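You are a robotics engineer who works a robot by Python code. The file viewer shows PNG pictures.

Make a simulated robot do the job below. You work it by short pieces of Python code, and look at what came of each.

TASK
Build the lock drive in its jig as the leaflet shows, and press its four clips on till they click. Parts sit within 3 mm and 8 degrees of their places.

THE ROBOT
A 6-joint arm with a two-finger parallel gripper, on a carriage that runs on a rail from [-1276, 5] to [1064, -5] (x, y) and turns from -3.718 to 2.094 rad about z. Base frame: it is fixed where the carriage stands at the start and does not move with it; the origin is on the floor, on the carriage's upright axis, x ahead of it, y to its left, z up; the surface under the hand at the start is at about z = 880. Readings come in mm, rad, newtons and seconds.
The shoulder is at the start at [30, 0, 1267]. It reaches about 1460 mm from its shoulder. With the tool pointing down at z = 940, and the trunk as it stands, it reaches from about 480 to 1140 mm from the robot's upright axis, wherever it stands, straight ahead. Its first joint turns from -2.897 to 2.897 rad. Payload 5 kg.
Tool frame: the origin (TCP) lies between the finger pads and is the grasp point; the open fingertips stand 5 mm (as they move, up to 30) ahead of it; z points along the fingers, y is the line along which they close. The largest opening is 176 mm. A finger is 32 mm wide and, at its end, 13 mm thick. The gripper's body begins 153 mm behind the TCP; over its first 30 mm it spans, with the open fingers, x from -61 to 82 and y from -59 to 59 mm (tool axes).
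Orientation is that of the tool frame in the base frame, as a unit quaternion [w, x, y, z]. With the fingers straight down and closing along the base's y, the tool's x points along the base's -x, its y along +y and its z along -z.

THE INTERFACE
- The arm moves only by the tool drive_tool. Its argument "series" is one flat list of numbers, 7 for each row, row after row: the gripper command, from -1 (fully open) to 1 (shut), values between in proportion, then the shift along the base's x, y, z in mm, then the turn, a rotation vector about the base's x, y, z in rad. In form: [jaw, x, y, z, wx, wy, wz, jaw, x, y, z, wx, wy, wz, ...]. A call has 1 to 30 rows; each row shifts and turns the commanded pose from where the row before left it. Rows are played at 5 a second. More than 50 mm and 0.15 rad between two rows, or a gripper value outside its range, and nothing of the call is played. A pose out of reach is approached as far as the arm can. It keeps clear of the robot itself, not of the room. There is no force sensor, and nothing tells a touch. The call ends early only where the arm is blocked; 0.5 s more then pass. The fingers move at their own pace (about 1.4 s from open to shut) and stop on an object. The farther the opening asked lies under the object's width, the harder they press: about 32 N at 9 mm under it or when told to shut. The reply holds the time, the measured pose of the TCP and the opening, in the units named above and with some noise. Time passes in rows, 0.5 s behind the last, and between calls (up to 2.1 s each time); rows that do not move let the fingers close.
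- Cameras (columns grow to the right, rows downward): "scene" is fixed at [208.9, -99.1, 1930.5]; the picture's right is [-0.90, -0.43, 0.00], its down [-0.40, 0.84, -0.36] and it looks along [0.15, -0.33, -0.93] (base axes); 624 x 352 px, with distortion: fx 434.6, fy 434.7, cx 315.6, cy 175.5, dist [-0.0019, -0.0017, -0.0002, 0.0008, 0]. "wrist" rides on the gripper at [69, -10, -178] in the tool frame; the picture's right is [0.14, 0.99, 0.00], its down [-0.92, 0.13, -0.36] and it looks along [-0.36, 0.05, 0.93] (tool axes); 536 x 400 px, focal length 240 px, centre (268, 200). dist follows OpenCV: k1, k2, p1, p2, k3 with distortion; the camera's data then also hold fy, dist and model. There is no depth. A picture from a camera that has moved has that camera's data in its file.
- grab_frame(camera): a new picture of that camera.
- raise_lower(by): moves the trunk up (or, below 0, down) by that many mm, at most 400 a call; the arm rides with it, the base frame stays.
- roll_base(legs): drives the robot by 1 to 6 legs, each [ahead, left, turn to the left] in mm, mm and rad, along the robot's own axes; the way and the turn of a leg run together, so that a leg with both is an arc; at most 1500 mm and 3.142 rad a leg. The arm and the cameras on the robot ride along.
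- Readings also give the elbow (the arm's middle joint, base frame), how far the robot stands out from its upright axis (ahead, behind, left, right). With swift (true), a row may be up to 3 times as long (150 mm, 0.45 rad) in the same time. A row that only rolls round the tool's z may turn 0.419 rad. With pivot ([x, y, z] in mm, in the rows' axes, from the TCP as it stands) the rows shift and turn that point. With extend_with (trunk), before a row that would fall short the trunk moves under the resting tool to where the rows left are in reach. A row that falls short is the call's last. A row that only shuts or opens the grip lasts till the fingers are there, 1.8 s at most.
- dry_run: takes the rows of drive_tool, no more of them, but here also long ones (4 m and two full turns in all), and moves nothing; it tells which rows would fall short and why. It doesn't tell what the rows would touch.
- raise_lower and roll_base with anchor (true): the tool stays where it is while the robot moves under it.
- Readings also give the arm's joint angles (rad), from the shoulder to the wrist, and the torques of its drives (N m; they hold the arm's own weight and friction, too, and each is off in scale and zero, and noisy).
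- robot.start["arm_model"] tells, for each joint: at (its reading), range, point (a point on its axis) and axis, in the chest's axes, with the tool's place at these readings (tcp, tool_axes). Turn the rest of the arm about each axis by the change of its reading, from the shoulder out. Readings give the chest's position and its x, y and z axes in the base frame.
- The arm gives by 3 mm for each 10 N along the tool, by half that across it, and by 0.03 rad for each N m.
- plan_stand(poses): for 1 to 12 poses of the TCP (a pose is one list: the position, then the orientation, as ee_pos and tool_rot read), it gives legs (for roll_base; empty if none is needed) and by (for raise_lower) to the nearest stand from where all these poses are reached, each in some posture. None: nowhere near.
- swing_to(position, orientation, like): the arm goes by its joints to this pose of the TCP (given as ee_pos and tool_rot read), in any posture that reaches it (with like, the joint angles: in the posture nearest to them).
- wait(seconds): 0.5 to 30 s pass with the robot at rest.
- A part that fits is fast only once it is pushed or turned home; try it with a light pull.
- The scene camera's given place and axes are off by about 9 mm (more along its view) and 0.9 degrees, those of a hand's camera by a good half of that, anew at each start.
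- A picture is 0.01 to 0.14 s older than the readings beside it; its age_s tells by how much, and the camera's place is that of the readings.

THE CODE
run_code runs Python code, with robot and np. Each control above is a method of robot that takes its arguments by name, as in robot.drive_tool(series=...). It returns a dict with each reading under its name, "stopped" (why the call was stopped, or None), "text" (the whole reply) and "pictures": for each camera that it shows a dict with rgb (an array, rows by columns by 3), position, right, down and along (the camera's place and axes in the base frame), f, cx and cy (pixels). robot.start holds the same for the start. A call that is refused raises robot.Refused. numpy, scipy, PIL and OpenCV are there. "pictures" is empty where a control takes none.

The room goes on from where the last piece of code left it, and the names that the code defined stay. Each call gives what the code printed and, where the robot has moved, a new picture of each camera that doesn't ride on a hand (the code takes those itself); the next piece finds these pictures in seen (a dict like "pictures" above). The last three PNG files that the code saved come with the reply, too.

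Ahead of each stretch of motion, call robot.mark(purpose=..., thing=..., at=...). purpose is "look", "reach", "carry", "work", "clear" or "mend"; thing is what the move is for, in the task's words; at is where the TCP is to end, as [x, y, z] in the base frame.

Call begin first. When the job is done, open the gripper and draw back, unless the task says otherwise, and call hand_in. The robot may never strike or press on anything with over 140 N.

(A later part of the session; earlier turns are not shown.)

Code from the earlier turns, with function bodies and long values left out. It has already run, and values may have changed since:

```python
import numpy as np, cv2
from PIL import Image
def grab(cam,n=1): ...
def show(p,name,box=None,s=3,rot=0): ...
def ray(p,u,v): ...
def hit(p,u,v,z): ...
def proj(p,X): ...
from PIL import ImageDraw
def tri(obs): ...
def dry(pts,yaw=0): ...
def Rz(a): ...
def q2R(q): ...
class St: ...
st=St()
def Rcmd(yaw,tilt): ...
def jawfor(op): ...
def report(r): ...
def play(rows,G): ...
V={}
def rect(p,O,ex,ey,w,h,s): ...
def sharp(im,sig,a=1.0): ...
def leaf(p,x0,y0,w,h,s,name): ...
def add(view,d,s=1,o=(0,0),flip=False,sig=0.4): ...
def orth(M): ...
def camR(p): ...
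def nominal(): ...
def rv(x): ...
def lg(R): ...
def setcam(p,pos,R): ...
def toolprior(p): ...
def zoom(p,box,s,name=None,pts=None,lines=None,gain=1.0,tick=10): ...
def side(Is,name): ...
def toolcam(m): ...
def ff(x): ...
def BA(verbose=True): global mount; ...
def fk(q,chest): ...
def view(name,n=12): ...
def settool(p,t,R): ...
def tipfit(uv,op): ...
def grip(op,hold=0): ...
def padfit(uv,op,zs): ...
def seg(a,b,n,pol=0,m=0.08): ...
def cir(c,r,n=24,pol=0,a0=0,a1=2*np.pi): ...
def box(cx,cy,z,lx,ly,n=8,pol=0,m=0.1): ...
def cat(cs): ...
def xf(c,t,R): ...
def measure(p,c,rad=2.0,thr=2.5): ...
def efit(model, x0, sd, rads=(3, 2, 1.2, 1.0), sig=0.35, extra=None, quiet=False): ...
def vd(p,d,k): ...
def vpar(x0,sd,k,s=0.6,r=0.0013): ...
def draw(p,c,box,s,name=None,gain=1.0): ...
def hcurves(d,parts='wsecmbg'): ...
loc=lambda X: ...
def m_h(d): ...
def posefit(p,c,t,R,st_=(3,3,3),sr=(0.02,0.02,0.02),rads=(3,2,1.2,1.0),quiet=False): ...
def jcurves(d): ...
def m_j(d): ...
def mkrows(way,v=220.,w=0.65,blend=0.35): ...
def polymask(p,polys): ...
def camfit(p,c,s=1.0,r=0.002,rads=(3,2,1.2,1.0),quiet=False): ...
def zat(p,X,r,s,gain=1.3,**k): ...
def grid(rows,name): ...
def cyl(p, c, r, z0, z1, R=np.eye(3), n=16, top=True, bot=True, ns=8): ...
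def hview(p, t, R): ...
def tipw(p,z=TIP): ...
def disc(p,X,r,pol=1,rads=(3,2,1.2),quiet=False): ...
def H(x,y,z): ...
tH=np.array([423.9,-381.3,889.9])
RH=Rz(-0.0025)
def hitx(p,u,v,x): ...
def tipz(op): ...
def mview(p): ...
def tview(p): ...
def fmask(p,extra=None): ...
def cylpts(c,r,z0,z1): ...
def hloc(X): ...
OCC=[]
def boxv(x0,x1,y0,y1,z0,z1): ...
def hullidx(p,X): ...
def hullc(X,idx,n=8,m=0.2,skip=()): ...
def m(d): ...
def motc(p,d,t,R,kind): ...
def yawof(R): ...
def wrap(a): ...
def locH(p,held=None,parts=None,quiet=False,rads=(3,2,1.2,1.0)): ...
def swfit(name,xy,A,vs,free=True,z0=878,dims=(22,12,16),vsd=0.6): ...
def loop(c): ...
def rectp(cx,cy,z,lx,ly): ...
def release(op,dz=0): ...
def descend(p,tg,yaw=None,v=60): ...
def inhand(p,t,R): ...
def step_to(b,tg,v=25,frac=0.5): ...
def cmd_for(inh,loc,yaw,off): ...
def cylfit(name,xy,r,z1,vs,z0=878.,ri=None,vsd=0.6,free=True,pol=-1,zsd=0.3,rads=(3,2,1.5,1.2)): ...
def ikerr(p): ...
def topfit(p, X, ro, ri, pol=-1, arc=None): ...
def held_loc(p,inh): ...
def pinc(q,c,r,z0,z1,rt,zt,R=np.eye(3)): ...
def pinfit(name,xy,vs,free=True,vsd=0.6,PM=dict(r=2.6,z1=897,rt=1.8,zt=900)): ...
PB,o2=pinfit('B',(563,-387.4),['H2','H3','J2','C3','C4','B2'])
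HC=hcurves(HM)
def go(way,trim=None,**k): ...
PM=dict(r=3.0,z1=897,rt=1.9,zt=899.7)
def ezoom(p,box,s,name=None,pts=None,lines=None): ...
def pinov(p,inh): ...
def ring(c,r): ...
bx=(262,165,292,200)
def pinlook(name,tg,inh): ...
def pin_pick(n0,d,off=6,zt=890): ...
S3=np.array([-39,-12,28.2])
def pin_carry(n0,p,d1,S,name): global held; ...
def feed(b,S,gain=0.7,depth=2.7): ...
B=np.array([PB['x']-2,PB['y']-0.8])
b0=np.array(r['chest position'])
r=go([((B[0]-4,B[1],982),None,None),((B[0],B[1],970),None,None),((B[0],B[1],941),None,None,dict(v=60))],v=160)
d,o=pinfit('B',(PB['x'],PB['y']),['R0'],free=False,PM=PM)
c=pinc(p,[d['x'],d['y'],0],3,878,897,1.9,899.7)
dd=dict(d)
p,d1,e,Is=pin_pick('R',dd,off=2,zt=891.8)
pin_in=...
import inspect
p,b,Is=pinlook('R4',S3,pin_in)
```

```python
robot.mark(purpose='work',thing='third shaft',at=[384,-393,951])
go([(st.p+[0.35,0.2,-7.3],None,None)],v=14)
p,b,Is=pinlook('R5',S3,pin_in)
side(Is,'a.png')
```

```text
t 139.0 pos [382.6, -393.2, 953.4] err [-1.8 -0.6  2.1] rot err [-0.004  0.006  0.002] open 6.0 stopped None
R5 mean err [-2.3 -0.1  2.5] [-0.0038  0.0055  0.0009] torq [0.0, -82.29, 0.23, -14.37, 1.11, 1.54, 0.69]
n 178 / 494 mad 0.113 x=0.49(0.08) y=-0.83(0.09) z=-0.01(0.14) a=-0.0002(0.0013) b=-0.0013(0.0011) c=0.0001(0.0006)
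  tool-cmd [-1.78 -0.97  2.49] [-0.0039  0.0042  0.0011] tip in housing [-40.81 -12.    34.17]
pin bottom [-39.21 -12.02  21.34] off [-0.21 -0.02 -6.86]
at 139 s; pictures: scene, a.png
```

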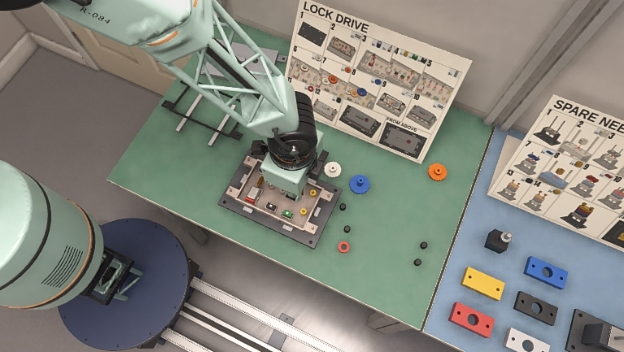

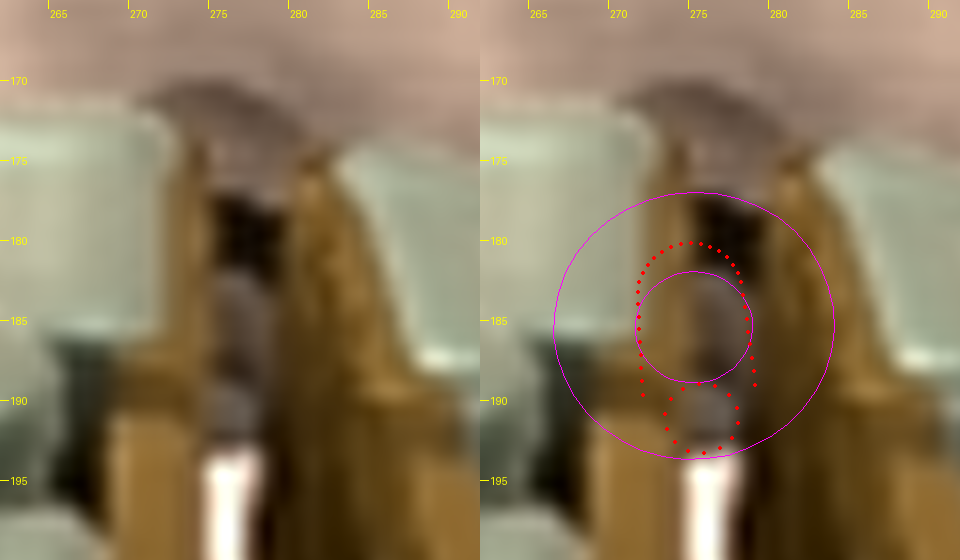

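```python
robot.mark(purpose='clear',thing='third shaft',at=[384,-393,954])
release(16,2.4)
OCC.append(cylpts(H(-39,-12,0),3.2,918,933))
GW=np.array([333.8,-507.3,884]);GO=np.array([82.9,-618.8,886]);GB=np.array([254.3,-500.4,892])
res=[]
for k,p in V.items():
    if 'T' not in p: continue
    out=[]
    for g in (GW,GO,GB):
        uv=proj(p,g[None])[0]; d=np.linalg.norm(g-np.array(p['position']))
        out.append((uv.round(0).tolist(),int(d)) if (20<uv[0]<516 and 20<uv[1]<380) else None)
    print(k,out)
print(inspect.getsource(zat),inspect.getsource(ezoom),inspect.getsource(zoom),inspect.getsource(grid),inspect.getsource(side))
```

```text
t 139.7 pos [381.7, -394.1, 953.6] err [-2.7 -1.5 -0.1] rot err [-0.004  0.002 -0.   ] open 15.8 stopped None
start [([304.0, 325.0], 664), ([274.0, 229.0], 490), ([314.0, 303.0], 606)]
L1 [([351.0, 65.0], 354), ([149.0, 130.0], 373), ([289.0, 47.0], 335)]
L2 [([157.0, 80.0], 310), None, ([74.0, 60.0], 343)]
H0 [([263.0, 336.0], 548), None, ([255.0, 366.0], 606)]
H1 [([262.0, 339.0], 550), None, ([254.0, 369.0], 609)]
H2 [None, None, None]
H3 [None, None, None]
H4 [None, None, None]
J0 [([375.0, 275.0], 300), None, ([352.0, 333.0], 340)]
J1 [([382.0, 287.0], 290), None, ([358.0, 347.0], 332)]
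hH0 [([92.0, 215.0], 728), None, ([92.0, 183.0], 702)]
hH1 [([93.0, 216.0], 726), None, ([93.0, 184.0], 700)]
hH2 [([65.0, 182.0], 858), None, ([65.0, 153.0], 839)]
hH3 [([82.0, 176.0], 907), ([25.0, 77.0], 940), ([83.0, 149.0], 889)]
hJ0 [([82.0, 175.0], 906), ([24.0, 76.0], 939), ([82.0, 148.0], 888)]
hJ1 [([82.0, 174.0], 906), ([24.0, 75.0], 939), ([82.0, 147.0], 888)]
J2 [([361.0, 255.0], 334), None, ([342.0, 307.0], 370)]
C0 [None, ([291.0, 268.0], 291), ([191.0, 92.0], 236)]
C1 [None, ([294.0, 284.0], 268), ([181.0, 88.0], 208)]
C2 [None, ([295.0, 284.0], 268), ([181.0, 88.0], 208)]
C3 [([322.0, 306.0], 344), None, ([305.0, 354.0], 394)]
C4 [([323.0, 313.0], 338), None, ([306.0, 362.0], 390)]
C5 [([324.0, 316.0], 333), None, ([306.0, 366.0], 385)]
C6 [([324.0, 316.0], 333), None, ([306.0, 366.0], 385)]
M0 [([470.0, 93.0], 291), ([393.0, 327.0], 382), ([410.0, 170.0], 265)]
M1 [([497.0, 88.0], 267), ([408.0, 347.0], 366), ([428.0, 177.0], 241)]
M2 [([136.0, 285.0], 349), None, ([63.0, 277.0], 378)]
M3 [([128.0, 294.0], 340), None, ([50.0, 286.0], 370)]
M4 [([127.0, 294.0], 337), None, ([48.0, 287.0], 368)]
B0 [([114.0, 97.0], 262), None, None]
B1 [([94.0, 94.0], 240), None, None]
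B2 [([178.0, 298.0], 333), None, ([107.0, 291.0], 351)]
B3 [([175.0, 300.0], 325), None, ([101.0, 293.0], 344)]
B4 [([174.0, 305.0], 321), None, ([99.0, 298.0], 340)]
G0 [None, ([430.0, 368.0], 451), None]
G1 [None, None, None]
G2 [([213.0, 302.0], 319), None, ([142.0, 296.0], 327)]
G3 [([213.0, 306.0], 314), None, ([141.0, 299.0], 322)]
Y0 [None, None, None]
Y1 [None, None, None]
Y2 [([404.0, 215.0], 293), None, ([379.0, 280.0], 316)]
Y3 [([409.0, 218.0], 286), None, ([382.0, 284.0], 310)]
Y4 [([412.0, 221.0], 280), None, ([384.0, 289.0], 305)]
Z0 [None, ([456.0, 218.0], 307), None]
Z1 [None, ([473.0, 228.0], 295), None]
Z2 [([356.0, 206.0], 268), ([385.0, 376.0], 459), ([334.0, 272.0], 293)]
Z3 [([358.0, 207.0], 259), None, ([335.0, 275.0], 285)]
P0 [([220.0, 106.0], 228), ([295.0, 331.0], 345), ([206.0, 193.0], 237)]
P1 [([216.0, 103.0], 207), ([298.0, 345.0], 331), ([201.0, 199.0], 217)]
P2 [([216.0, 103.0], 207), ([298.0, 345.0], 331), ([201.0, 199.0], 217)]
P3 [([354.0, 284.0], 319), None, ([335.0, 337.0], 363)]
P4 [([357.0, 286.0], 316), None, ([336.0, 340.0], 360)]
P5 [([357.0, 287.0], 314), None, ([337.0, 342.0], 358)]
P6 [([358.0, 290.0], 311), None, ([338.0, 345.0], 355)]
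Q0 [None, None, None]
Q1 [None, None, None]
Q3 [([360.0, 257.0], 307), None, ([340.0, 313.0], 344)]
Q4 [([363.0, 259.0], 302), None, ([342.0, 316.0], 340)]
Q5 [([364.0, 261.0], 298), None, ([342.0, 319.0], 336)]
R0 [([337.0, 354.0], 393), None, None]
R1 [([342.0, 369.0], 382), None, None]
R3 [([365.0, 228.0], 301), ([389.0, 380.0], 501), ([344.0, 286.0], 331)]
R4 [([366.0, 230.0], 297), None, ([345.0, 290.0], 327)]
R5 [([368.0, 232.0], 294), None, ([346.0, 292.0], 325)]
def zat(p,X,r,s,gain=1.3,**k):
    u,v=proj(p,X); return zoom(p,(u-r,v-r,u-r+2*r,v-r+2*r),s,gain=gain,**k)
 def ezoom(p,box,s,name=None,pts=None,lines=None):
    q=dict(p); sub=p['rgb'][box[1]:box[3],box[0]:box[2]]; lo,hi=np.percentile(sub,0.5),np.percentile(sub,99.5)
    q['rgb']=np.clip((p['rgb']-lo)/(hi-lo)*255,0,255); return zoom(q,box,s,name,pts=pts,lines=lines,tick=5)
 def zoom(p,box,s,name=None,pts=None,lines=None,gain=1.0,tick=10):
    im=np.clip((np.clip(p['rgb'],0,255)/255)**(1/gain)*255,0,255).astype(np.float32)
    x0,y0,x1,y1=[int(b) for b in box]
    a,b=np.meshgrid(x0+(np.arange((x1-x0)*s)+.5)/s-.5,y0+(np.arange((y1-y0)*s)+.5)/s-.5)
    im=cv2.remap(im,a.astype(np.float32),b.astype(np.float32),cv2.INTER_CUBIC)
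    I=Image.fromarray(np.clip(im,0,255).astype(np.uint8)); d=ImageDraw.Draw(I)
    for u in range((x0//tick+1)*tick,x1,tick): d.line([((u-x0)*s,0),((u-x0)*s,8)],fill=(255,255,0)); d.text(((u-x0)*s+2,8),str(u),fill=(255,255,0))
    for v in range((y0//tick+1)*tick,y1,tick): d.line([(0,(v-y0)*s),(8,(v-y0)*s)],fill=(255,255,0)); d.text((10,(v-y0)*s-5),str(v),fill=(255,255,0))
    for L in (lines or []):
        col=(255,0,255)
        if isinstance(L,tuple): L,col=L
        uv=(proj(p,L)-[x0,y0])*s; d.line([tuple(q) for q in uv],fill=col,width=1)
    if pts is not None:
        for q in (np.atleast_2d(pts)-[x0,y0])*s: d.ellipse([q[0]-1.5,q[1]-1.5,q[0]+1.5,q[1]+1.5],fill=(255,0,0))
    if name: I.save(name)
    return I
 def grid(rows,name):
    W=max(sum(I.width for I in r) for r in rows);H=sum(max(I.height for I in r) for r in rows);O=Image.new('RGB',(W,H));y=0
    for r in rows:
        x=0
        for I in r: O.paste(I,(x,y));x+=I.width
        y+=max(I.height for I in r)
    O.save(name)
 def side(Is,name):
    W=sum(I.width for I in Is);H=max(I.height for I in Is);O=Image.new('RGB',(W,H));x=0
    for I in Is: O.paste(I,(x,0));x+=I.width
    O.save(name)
at 140 s; pictures: scene
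```

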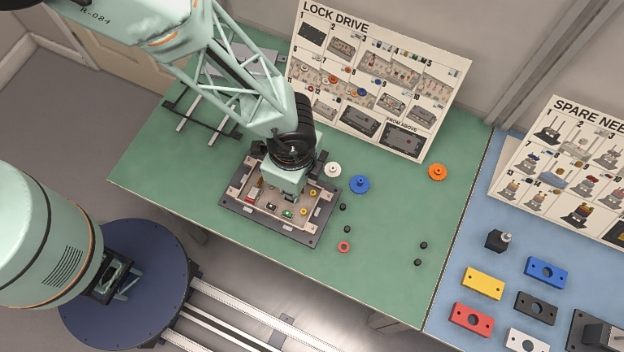

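```python
def zz(k,X,rmm=36,W=380):
    p=V[k]; d=(np.array(X)-np.array(p['position']))@np.array(p['along']); r=int(rmm*240/d)+1; s=max(2,int(W/(2*r)))
    u,v=proj(p,X); return ezoom(p,(int(u-r),int(v-r),int(u+r),int(v+r)),s)
rows=[[zz(k,GW) for k in ['P1','P0','B1','Z3','L2']],[zz(k,GO) for k in ['C1','C0','Z1','P1','L1']],[zz(k,GB,40) for k in ['C1','P1','M1','Z3','L2']]]
grid(rows,'a.png')
```

```text
at 140 s; pictures: a.png
```

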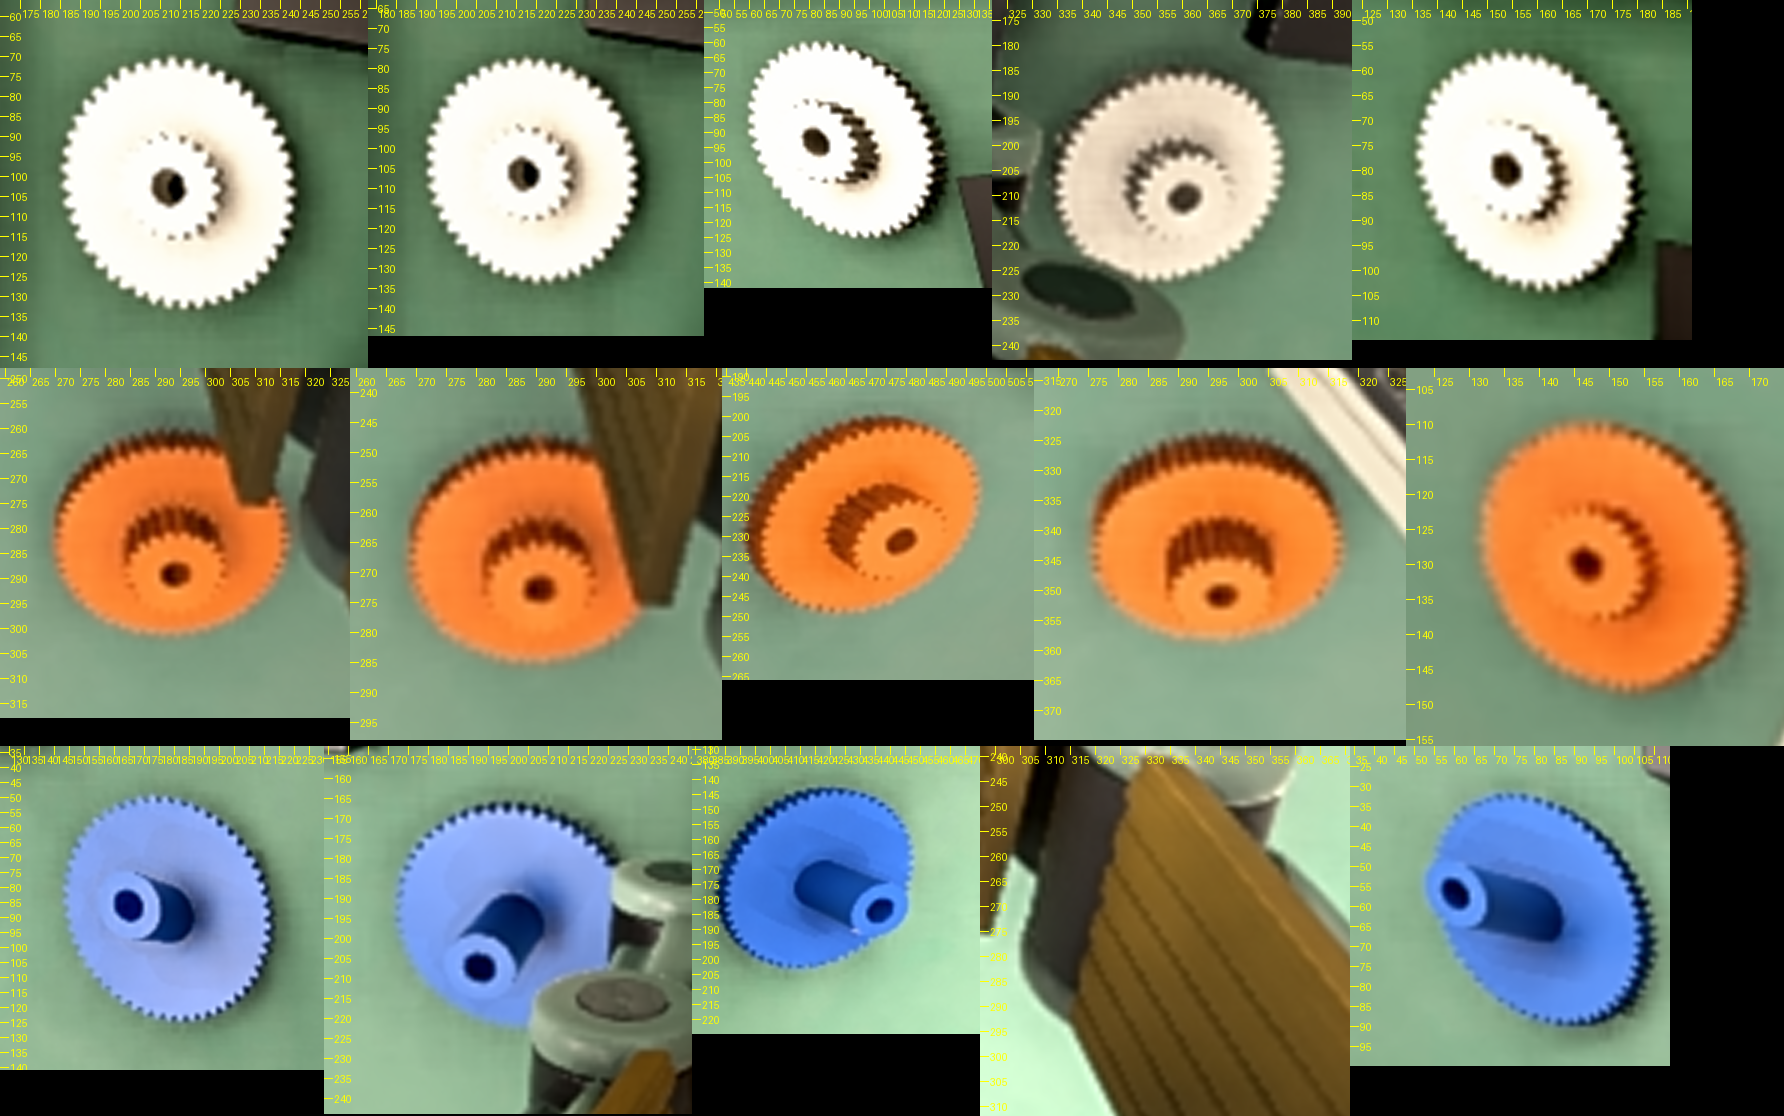

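```python
def gearc(q,d,c=None,R=np.eye(3),bore=True):
    c=[d['x'],d['y'],d['z0']] if c is None else c
    cs=[cyl(q,c,d['R'],0,d['h1'],R,n=28,ns=2),cyl(q,c,d['r'],d['h1'],d['h2'],R,n=12,ns=4)]
    if bore: cs.append(xf(cir([0,0,d['h2']],d['ri'],24,-1),np.array(c,float),R))
    return cat(cs)
def gearfit(name,g,vs,free=True,vsd=0.7,rads=(3,2,1.5,1.2)):
    x0=dict(g); sd=dict(x=3,y=3,z0=0.2*free,R=2*free,r=1.5*free,h1=2*free,h2=3*free,ri=0.5*free)
    for k in vs: vpar(x0,sd,k+'_',vsd if len(vs)>1 else 0,0)
    def m(d):
        o=[]
        for k in vs:
            q=vd(V[k],d,k+'_'); q.pop('mask',None); o.append((q,gearc(q,d)))
        return o
    d=efit(m,x0,sd,rads=rads,quiet=True); out={k:float(d[k]) for k in g}; print(name,{k:round(v,2) for k,v in out.items()})
    Is=[]
    for p,c in m(d):
        X=np.array([d['x'],d['y'],d['z0']+d['h2']/2]); dd=(X-np.array(p['position']))@np.array(p['along']); r=int((d['R']+10)*240/dd)+1; s=max(2,int(380/(2*r))); u,v=proj(p,X)
        Is.append(ezoom(p,(int(u-r),int(v-r),int(u+r),int(v+r)),s,pts=proj(p,c[0])))
    return out,Is
gw,I1=gearfit('white',dict(x=333.8,y=-507.3,z0=878,R=23.5,r=9.3,h1=5,h2=14,ri=3.2),['P1','B1','Z3','L2','R5'])
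go_,I2=gearfit('orange',dict(x=82.9,y=-618.8,z0=878,R=24.5,r=9.3,h1=5,h2=14,ri=3.2),['C1','Z1','P1','L1','M1'])
gb,I3=gearfit('blue',dict(x=254.3,y=-500.4,z0=878,R=27.5,r=6.5,h1=5,h2=30.5,ri=3.2),['C1','C0','M1','L1','L2'])
grid([I1,I2,I3],'a.png')
```

```text
white {'x': 332.26, 'y': -507.74, 'z0': 878.23, 'R': 22.41, 'r': 8.89, 'h1': 2.34, 'h2': 10.58, 'ri': 3.1}
orange {'x': 82.92, 'y': -618.07, 'z0': 878.05, 'R': 24.33, 'r': 9.35, 'h1': 5.8, 'h2': 14.93, 'ri': 3.02}
blue {'x': 254.08, 'y': -499.7, 'z0': 877.95, 'R': 25.54, 'r': 6.93, 'h1': 6.78, 'h2': 32.37, 'ri': 3.19}
at 140 s; pictures: a.png
```

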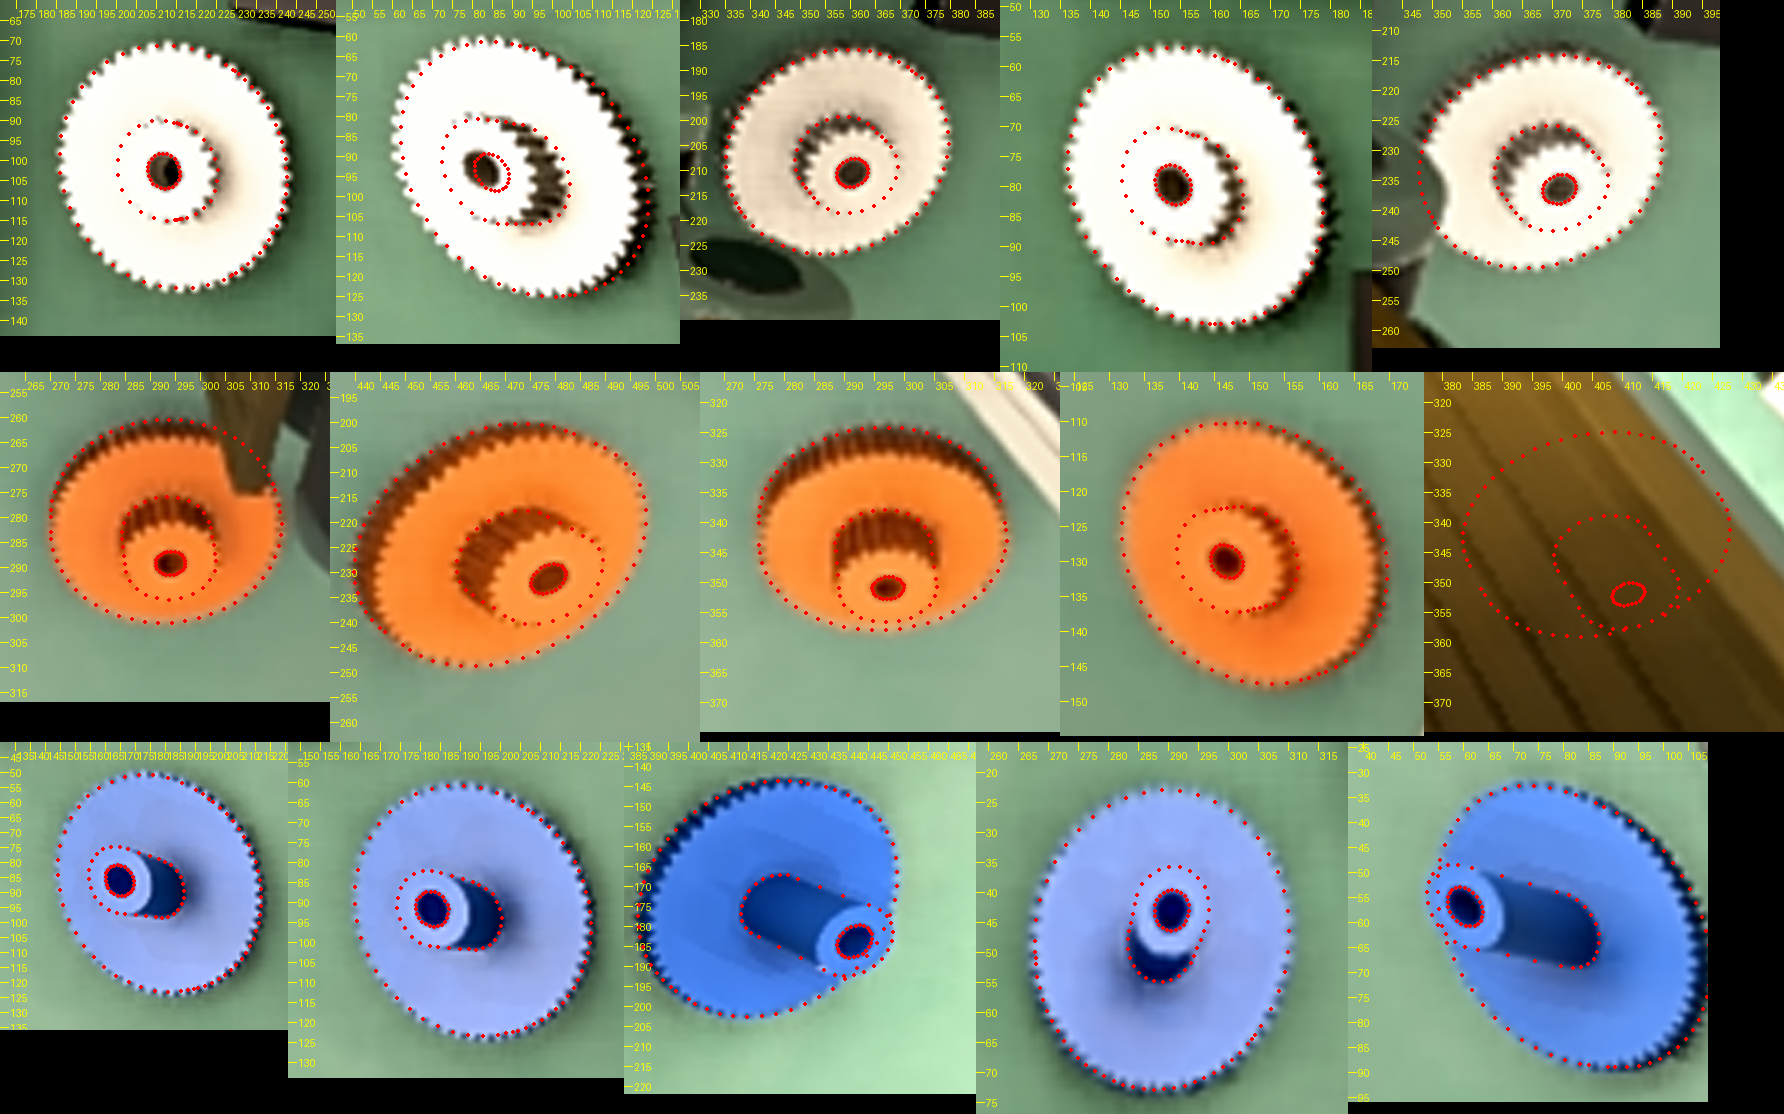

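```python
robot.mark(purpose='reach',thing='white gear',at=[333,-508,915])
go([(st.p+[0,0,24],None,16,dict(v=110)),([345,-480,972],None,33),([333.4,-508,950],None,33),([333.4,-508,932],None,33,dict(v=90))])
p=view('W0',24)
t,R=locH(p)
zoom(p,(0,0,536,400),3,'a.png')
```

```text
t 141.4 pos [331.1, -508.0, 931.5] err [-2.3  0.  -0.5] rot err [ 0.002 -0.002 -0.   ] open 32.9 stopped None
W0 mean err [-1.5 -0.7 -0.4] [ 0.0025 -0.002  -0.0005] torq [1.68, -104.12, 0.63, -23.01, 0.91, 0.86, 0.88]
n 179 / 494 mad 0.133 x=1.99(0.12) y=-0.77(0.07) z=1.11(0.21) a=0.0011(0.0009) b=-0.0022(0.0010) c=0.0020(0.0007)
  tool-cmd [ 0.5  -1.5   0.72] [ 0.0036 -0.0042  0.0015] tip in housing [ -88.96 -127.87   13.12]
at 141 s; pictures: scene, a.png
```

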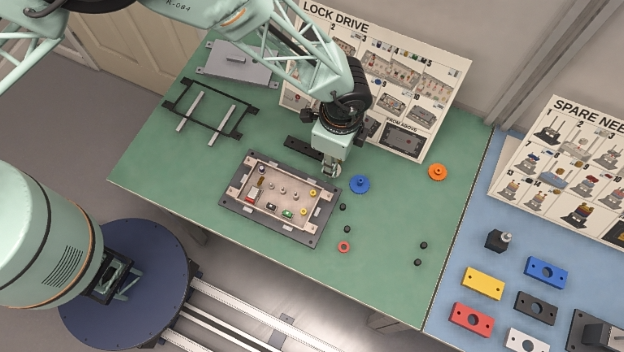

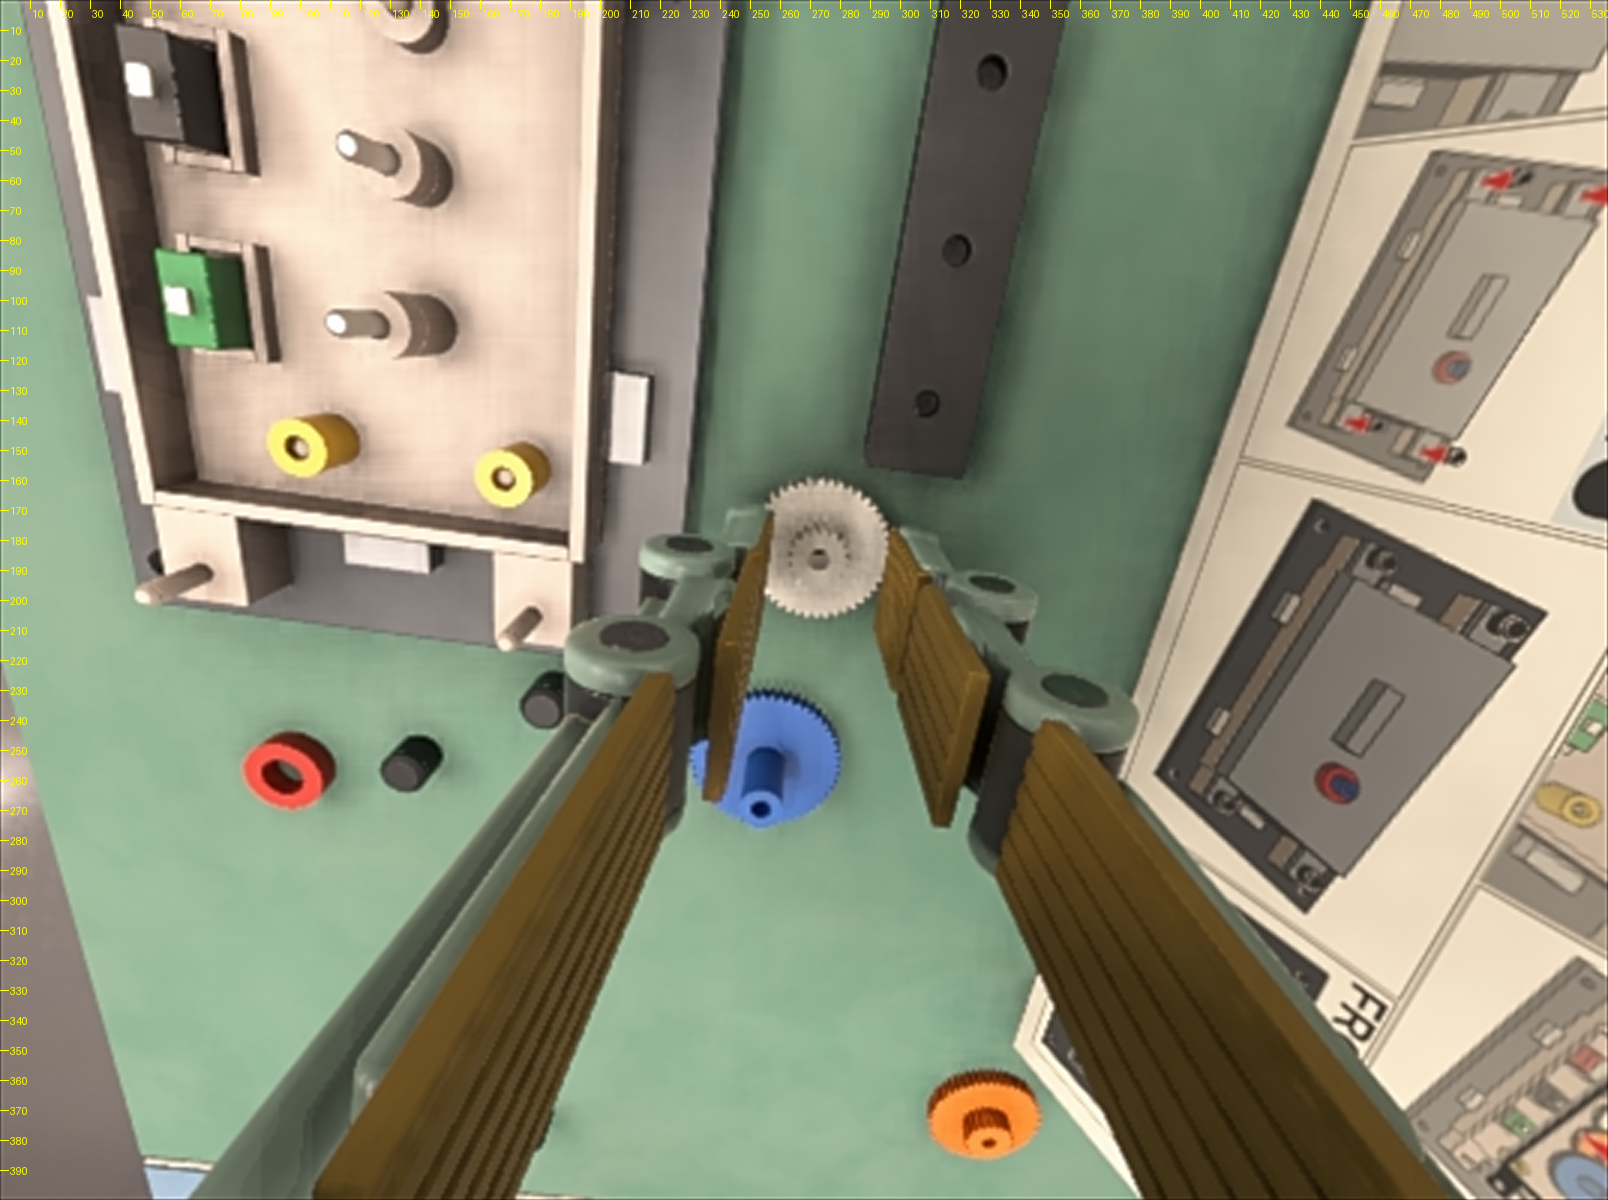

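```python
from scipy.ndimage import map_coordinates
def polar(p,c,rs,n=720,R=np.eye(3),ch=None):
    a=np.arange(n)*2*np.pi/n; g=p['rgb'].mean(2) if ch is None else p['rgb']@np.array(ch,float)
    out=[]
    for r in rs:
        uv=proj(p,np.array(c)+(r*np.c_[np.cos(a),np.sin(a),0*a])@R.T)-0.5
        out.append(map_coordinates(g.astype(float),[uv[:,1],uv[:,0]],order=3,mode='nearest'))
    return a,np.array(out)
def rect(p,c,half,s,name=None,lines=None,lo=None):
    # top-down rectified picture at height c[2]; right=+x, up=+y
    n=int(2*half*s); g=(np.arange(n)+.5)/s-half; X,Y=np.meshgrid(c[0]+g,c[1]-g)
    uv=proj(p,np.c_[X.ravel(),Y.ravel(),np.full(n*n,c[2])])-.5
    im=cv2.remap(p['rgb'].astype(np.float32),uv[:,0].reshape(n,n).astype(np.float32),uv[:,1].reshape(n,n).astype(np.float32),cv2.INTER_LANCZOS4)
    l,h=np.percentile(im,0.5),np.percentile(im,99.5); I=Image.fromarray(np.clip((im-l)/(h-l)*255,0,255).astype(np.uint8)); d=ImageDraw.Draw(I)
    for L in lines or []:
        d.line([((q[0]-c[0]+half)*s,(c[1]+half-q[1])*s) for q in L],fill=(255,0,255))
    if name: I.save(name)
    return I
# bore centre by triangulation
def bore(k,X,ri=3.1):
    q=dict(V[k]); q.pop('mask',None); return disc(q,X,ri,-1,quiet=True)
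rays=[]
for k in ['W0','P1','P0','B1','B0','Z3','Z2','L2','R5','R3','M0','Y4','G3']:
    p=V[k]; X=np.array([333.,-507.7,891]); 
    for it in range(2): X=bore(k,X)
    o=np.array(p['position']); dv=(X-o)/np.linalg.norm(X-o); rays.append((o,dv)); print(k,X.round(2),(dv[:2]/dv[2]).round(2))
A=sum(np.eye(3)-np.outer(d,d) for o,d in rays); bb=sum((np.eye(3)-np.outer(d,d))@o for o,d in rays); Xw=np.linalg.solve(A,bb); print(Xw)
p=V['W0']
side([rect(p,[Xw[0],Xw[1],z],28,14) for z in (884,Xw[2])],'a.png')
```

```text
W0 [ 333.14 -507.29  891.  ] [0.32 0.06]
P1 [ 333.44 -505.67  891.  ] [ 0.01 -0.22]
P0 [ 333.04 -505.95  891.  ] [ 0.03 -0.2 ]
B1 [ 330.19 -507.09  891.  ] [ 0.71 -0.08]
B0 [ 331.8 -507.7  891. ] [ 0.62 -0.06]
Z3 [ 333.08 -507.36  891.  ] [0.38 0.48]
Z2 [ 333.13 -507.39  891.  ] [0.37 0.46]
L2 [ 333.32 -508.    891.  ] [ 0.45 -0.03]
R5 [ 332.41 -508.78  891.  ] [0.51 0.57]
R3 [ 333.07 -508.09  891.  ] [0.48 0.54]
M0 [ 334.23 -507.78  891.  ] [-0.42  0.68]
Y4 [ 333.13 -507.99  891.  ] [0.41 0.75]
G3 [ 331.27 -509.15  891.  ] [0.17 1.07]
[ 333.3027753  -507.026736    892.84253121]
at 141 s; pictures: a.png
```

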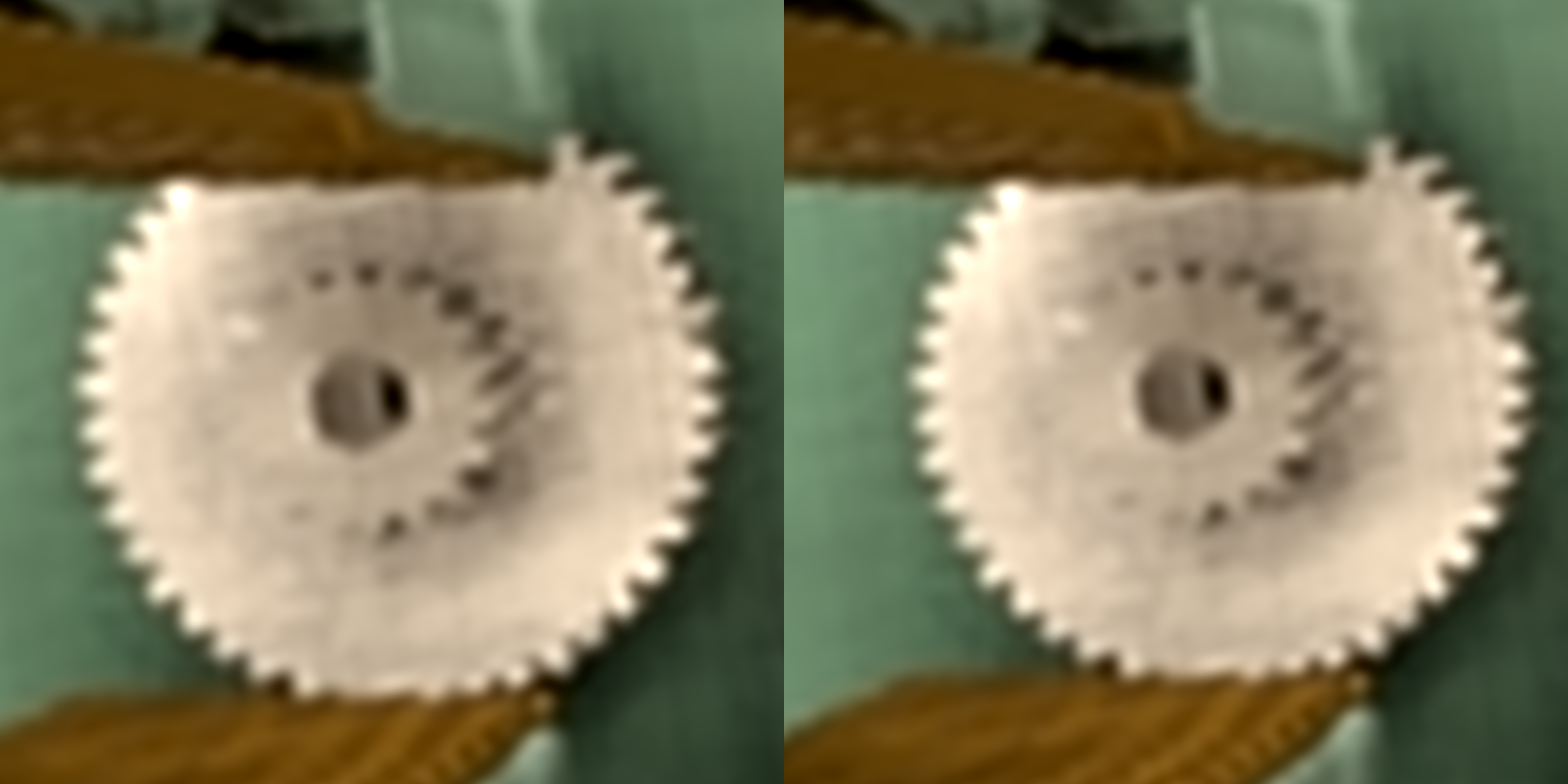

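```python
p=V['W0']
X=np.array([333.8,-507.1,893.2])
for it in range(2): X=bore('W0',X)
print(X)
robot.mark(purpose='reach',thing='white gear',at=[333,-507,915])
descend(p,[X[0],X[1],885.8],yaw=None,v=60)
grip(9)
p=view('W1',24)
t,R=p['T']; print('tip',tipw(p))
side([rect(p,[X[0],X[1],z],28,14) for z in (884,893)],'a.png')
```

```text
[ 333.83695393 -507.15589013  893.2       ]
descend [ -0.79   1.79 -17.22] 0
t 142.3 pos [331.8, -506.9, 915.7] err [-0.8 -0.7  0.9] rot err [ 0.  0. -0.] open 32.9 stopped None
t 143.8 pos [330.7, -508.0, 915.2] err [-1.9 -1.8  0.4] rot err [ 0.002 -0.002 -0.   ] open 16.4 stopped None
W1 mean err [-1.9 -1.3  0.2] [ 0.0005 -0.001  -0.0001] torq [0.9, -100.28, 0.79, -19.59, 0.78, 0.71, 0.97]
tip [ 331.35757358 -507.0071311   885.30031696]
at 144 s; pictures: scene, a.png
```

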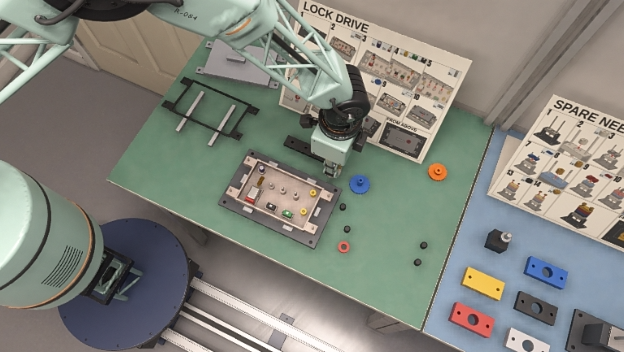

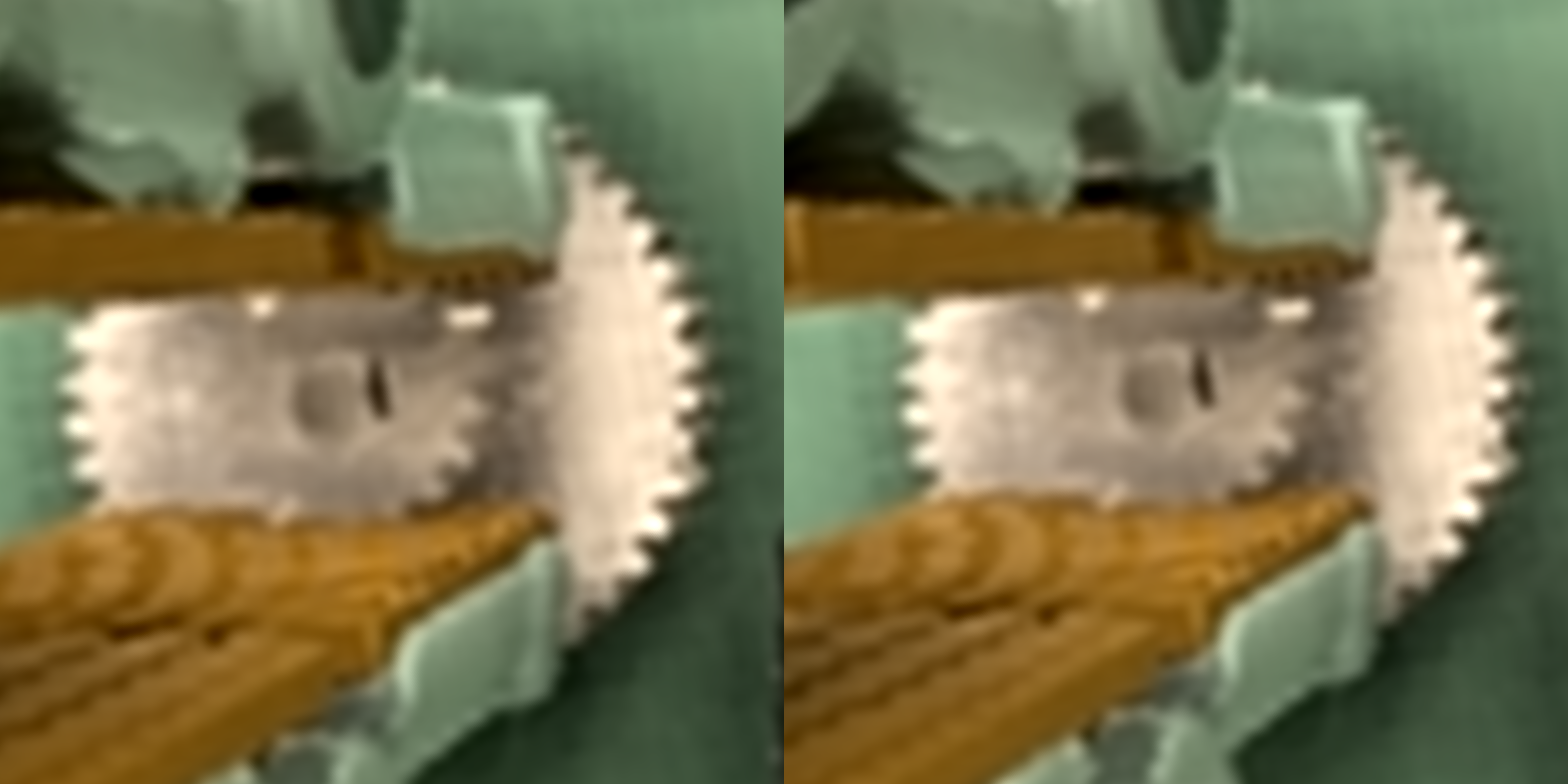

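```python
def rimfit(p,c,R0,arcs,ch=None,N=None,show=True):
    # fit toothed rim: brightness model along radial scans; returns centre, R, N, phase
    c=np.array(c,float)
    for it in range(4):
        rs=np.arange(R0-3.5,R0+3.51,0.1); a,I=polar(p,c,rs,ch=ch)
        ok=np.zeros(len(a),bool)
        for a0,a1 in arcs: ok|=((a-a0)%(2*np.pi))<(a1-a0)
        from scipy.ndimage import gaussian_filter1d as gf
        Is=gf(I,8,axis=1,mode='wrap'); i0=Is[8:14].mean(0); i1=Is[-12:-5].mean(0)
        f=np.clip((I-i1)/(i0-i1+1e-6),-0.2,1.2)[14:-12]; rr=rs[14]-0.05+f.sum(0)*0.1
        if N is None:
            sp=[abs(((rr-gf(rr,12,mode='wrap'))*np.exp(-1j*n*a))[ok].sum()) for n in range(12,70)]; N_=12+int(np.argmax(sp))
        else: N_=N
        A=np.c_[np.ones(len(a)),np.cos(a),np.sin(a),np.cos(N_*a),np.sin(N_*a)][ok]; s=np.linalg.lstsq(A,rr[ok],rcond=None)[0]
        c[:2]+=s[1:3]; R0=s[0]
    ph=np.arctan2(s[4],s[3])/N_
    if show: print('rim c',c.round(2),'R',round(R0,2),'N',N_,'amp',round(np.hypot(s[3],s[4]),2),'tooth at',round(ph,4),'res',round(float(np.std(rr[ok]-A@s)),2))
    return c,R0,N_,ph
c0=rimfit(V['W0'],[333.8,-507.5,884],22,[(-0.9,0.9),(2.5,4.0)],ch=[1,-.5,0])
c1=rimfit(V['W1'],[333.4,-507.3,884],22,[(-0.7,0.8),(2.95,3.4)],ch=[1,-.5,0])
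c2=rimfit(V['P1'],[333.4,-506.,884],22,[(0,6.28)],ch=[1,-.5,0])
X1=bore('W1',[333.0,-507.1,893],3.2); print(X1, tipw(V['W1']))
side([rect(V['W1'],c1[0],28,14,lines=[ring(c1[0],c1[1])]),rect(V['W1'],X1,28,14,lines=[ring(X1,3.2),ring(X1,9)])],'a.png')
```

```text
rim c [ 333.88 -507.18  884.  ] R 22.35 N 44 amp 0.52 tooth at -0.0297 res 0.18
rim c [ 333.34 -507.2   884.  ] R 22.29 N 44 amp 0.53 tooth at -0.0224 res 0.22
rim c [ 333.36 -506.11  884.  ] R 22.3 N 44 amp 0.67 tooth at -0.0307 res 0.14
[ 332.29779917 -507.31522243  893.        ] [ 331.35757358 -507.0071311   885.30031696]
at 144 s; pictures: a.png
```

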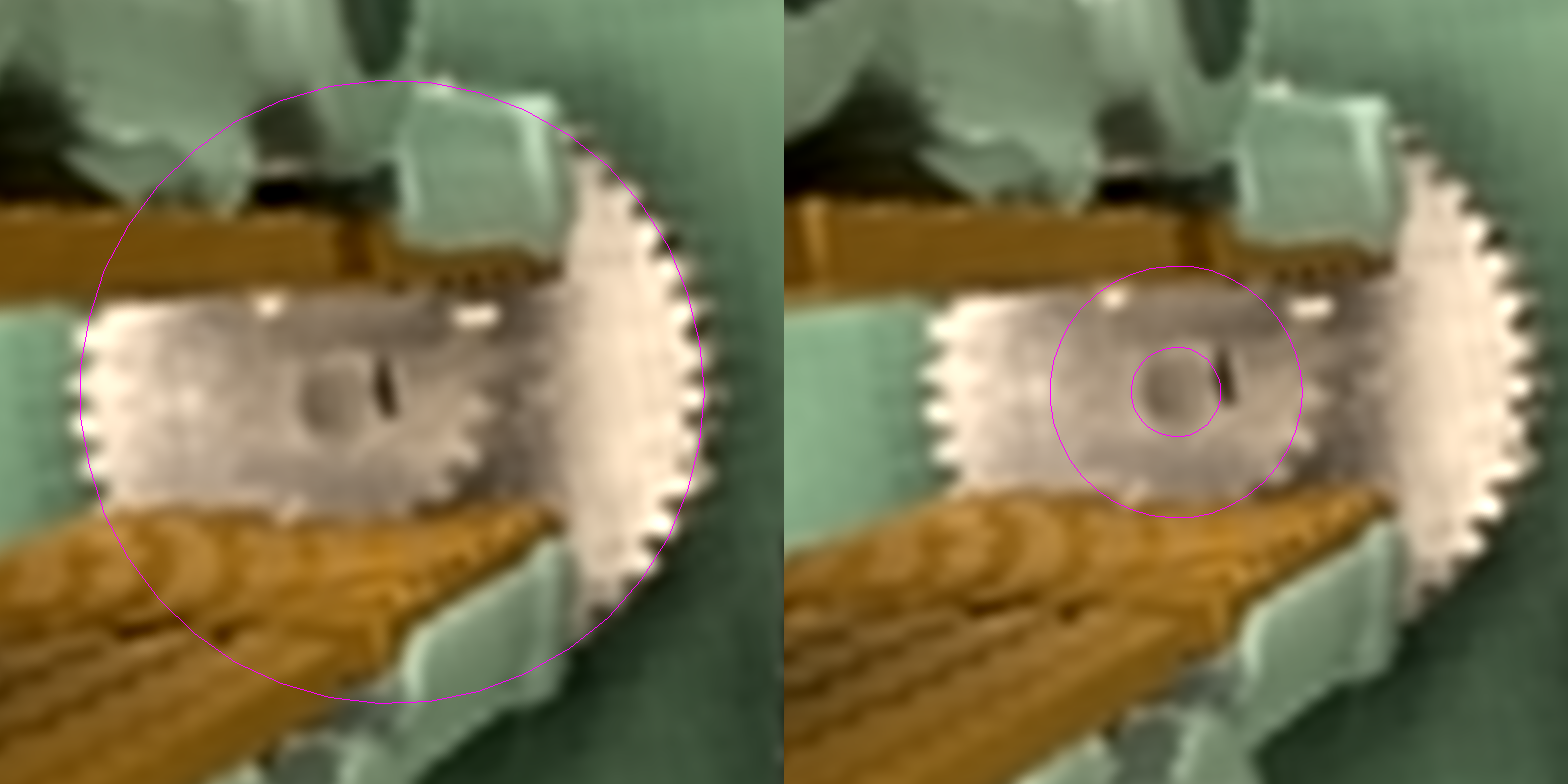

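```python
p=V['W1']; g_in=inhand(p,[c1[0][0],c1[0][1],878],np.eye(3))[0]; print(g_in)
def gheld(g_in,R,h1,r,h2):
    a=np.arange(24)*np.pi/12; P=[]
    for rr,z in((R,0),(R,h1),(r,h2)): P+= [g_in+[rr*np.cos(x),rr*np.sin(x),-z] for x in a]
    return np.array(P)
held=gheld(g_in,23.5,6,10,15)
T1=np.array([30,-12,25.7])
tg=cmd_for(g_in,T1+[0,0,3.5],-np.pi,[-0.9,0.3,-0.3]); print(tg)
robot.mark(purpose='carry',thing='white gear',at=[float(x) for x in tg])
go([(st.p+[0,0,25],None,None,dict(v=120)),([st.p[0]+20,st.p[1]+15,980],None,None),([tg[0]-6,tg[1]-6,980],None,None),(tg+[0,0,12],None,None,dict(v=120)),(tg,None,None,dict(v=50))])
p=view('W2',24); t,R=locH(p,held); b=held_loc(p,g_in); print('gear bottom',b.round(2),(b-T1).round(2))
cw=rimfit(p,t+R@(g_in+[0,0,-6]),22.3,[(-0.7,0.8),(2.95,3.4)],ch=[0,0,1],N=44); print(hloc(cw[0]))
side([zoom(p,(180,110,360,270),5,lines=[ring(H(*T1),3)]),rect(p,cw[0],32,12,lines=[ring(cw[0],22.3)])],'a.png')
```

```text
[ 2.57440321 -0.25547092 37.00214787]
[ 452.19550308 -393.93043334  956.40214787]
t 146.0 pos [450.7, -396.5, 956.1] err [-1.5 -2.6 -0.3] rot err [ 0.  0. -0.] open 16.4 stopped None
W2 mean err [-1.7 -1.9 -0.4] [ 0.0003 -0.      0.0002] torq [1.72, -86.72, 1.58, -13.88, 1.01, 0.54, 0.66]
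n 160 / 494 mad 0.117 x=0.71(0.07) y=-0.59(0.09) z=-0.46(0.12) a=0.0002(0.0013) b=-0.0009(0.0009) c=0.0002(0.0005)
  tool-cmd [-0.95 -2.5  -0.83] [ 0.0005 -0.001   0.0004] tip in housing [ 28.01 -14.6   35.98]
gear bottom [ 29.99 -14.78  28.68] [-0.01 -2.78  2.98]
rim c [ 453.86 -395.86  924.58] R 22.29 N 44 amp 0.88 tooth at -0.0257 res 0.53
[ 29.99155356 -14.48443658  34.67640547]
at 146 s; pictures: scene, a.png
```

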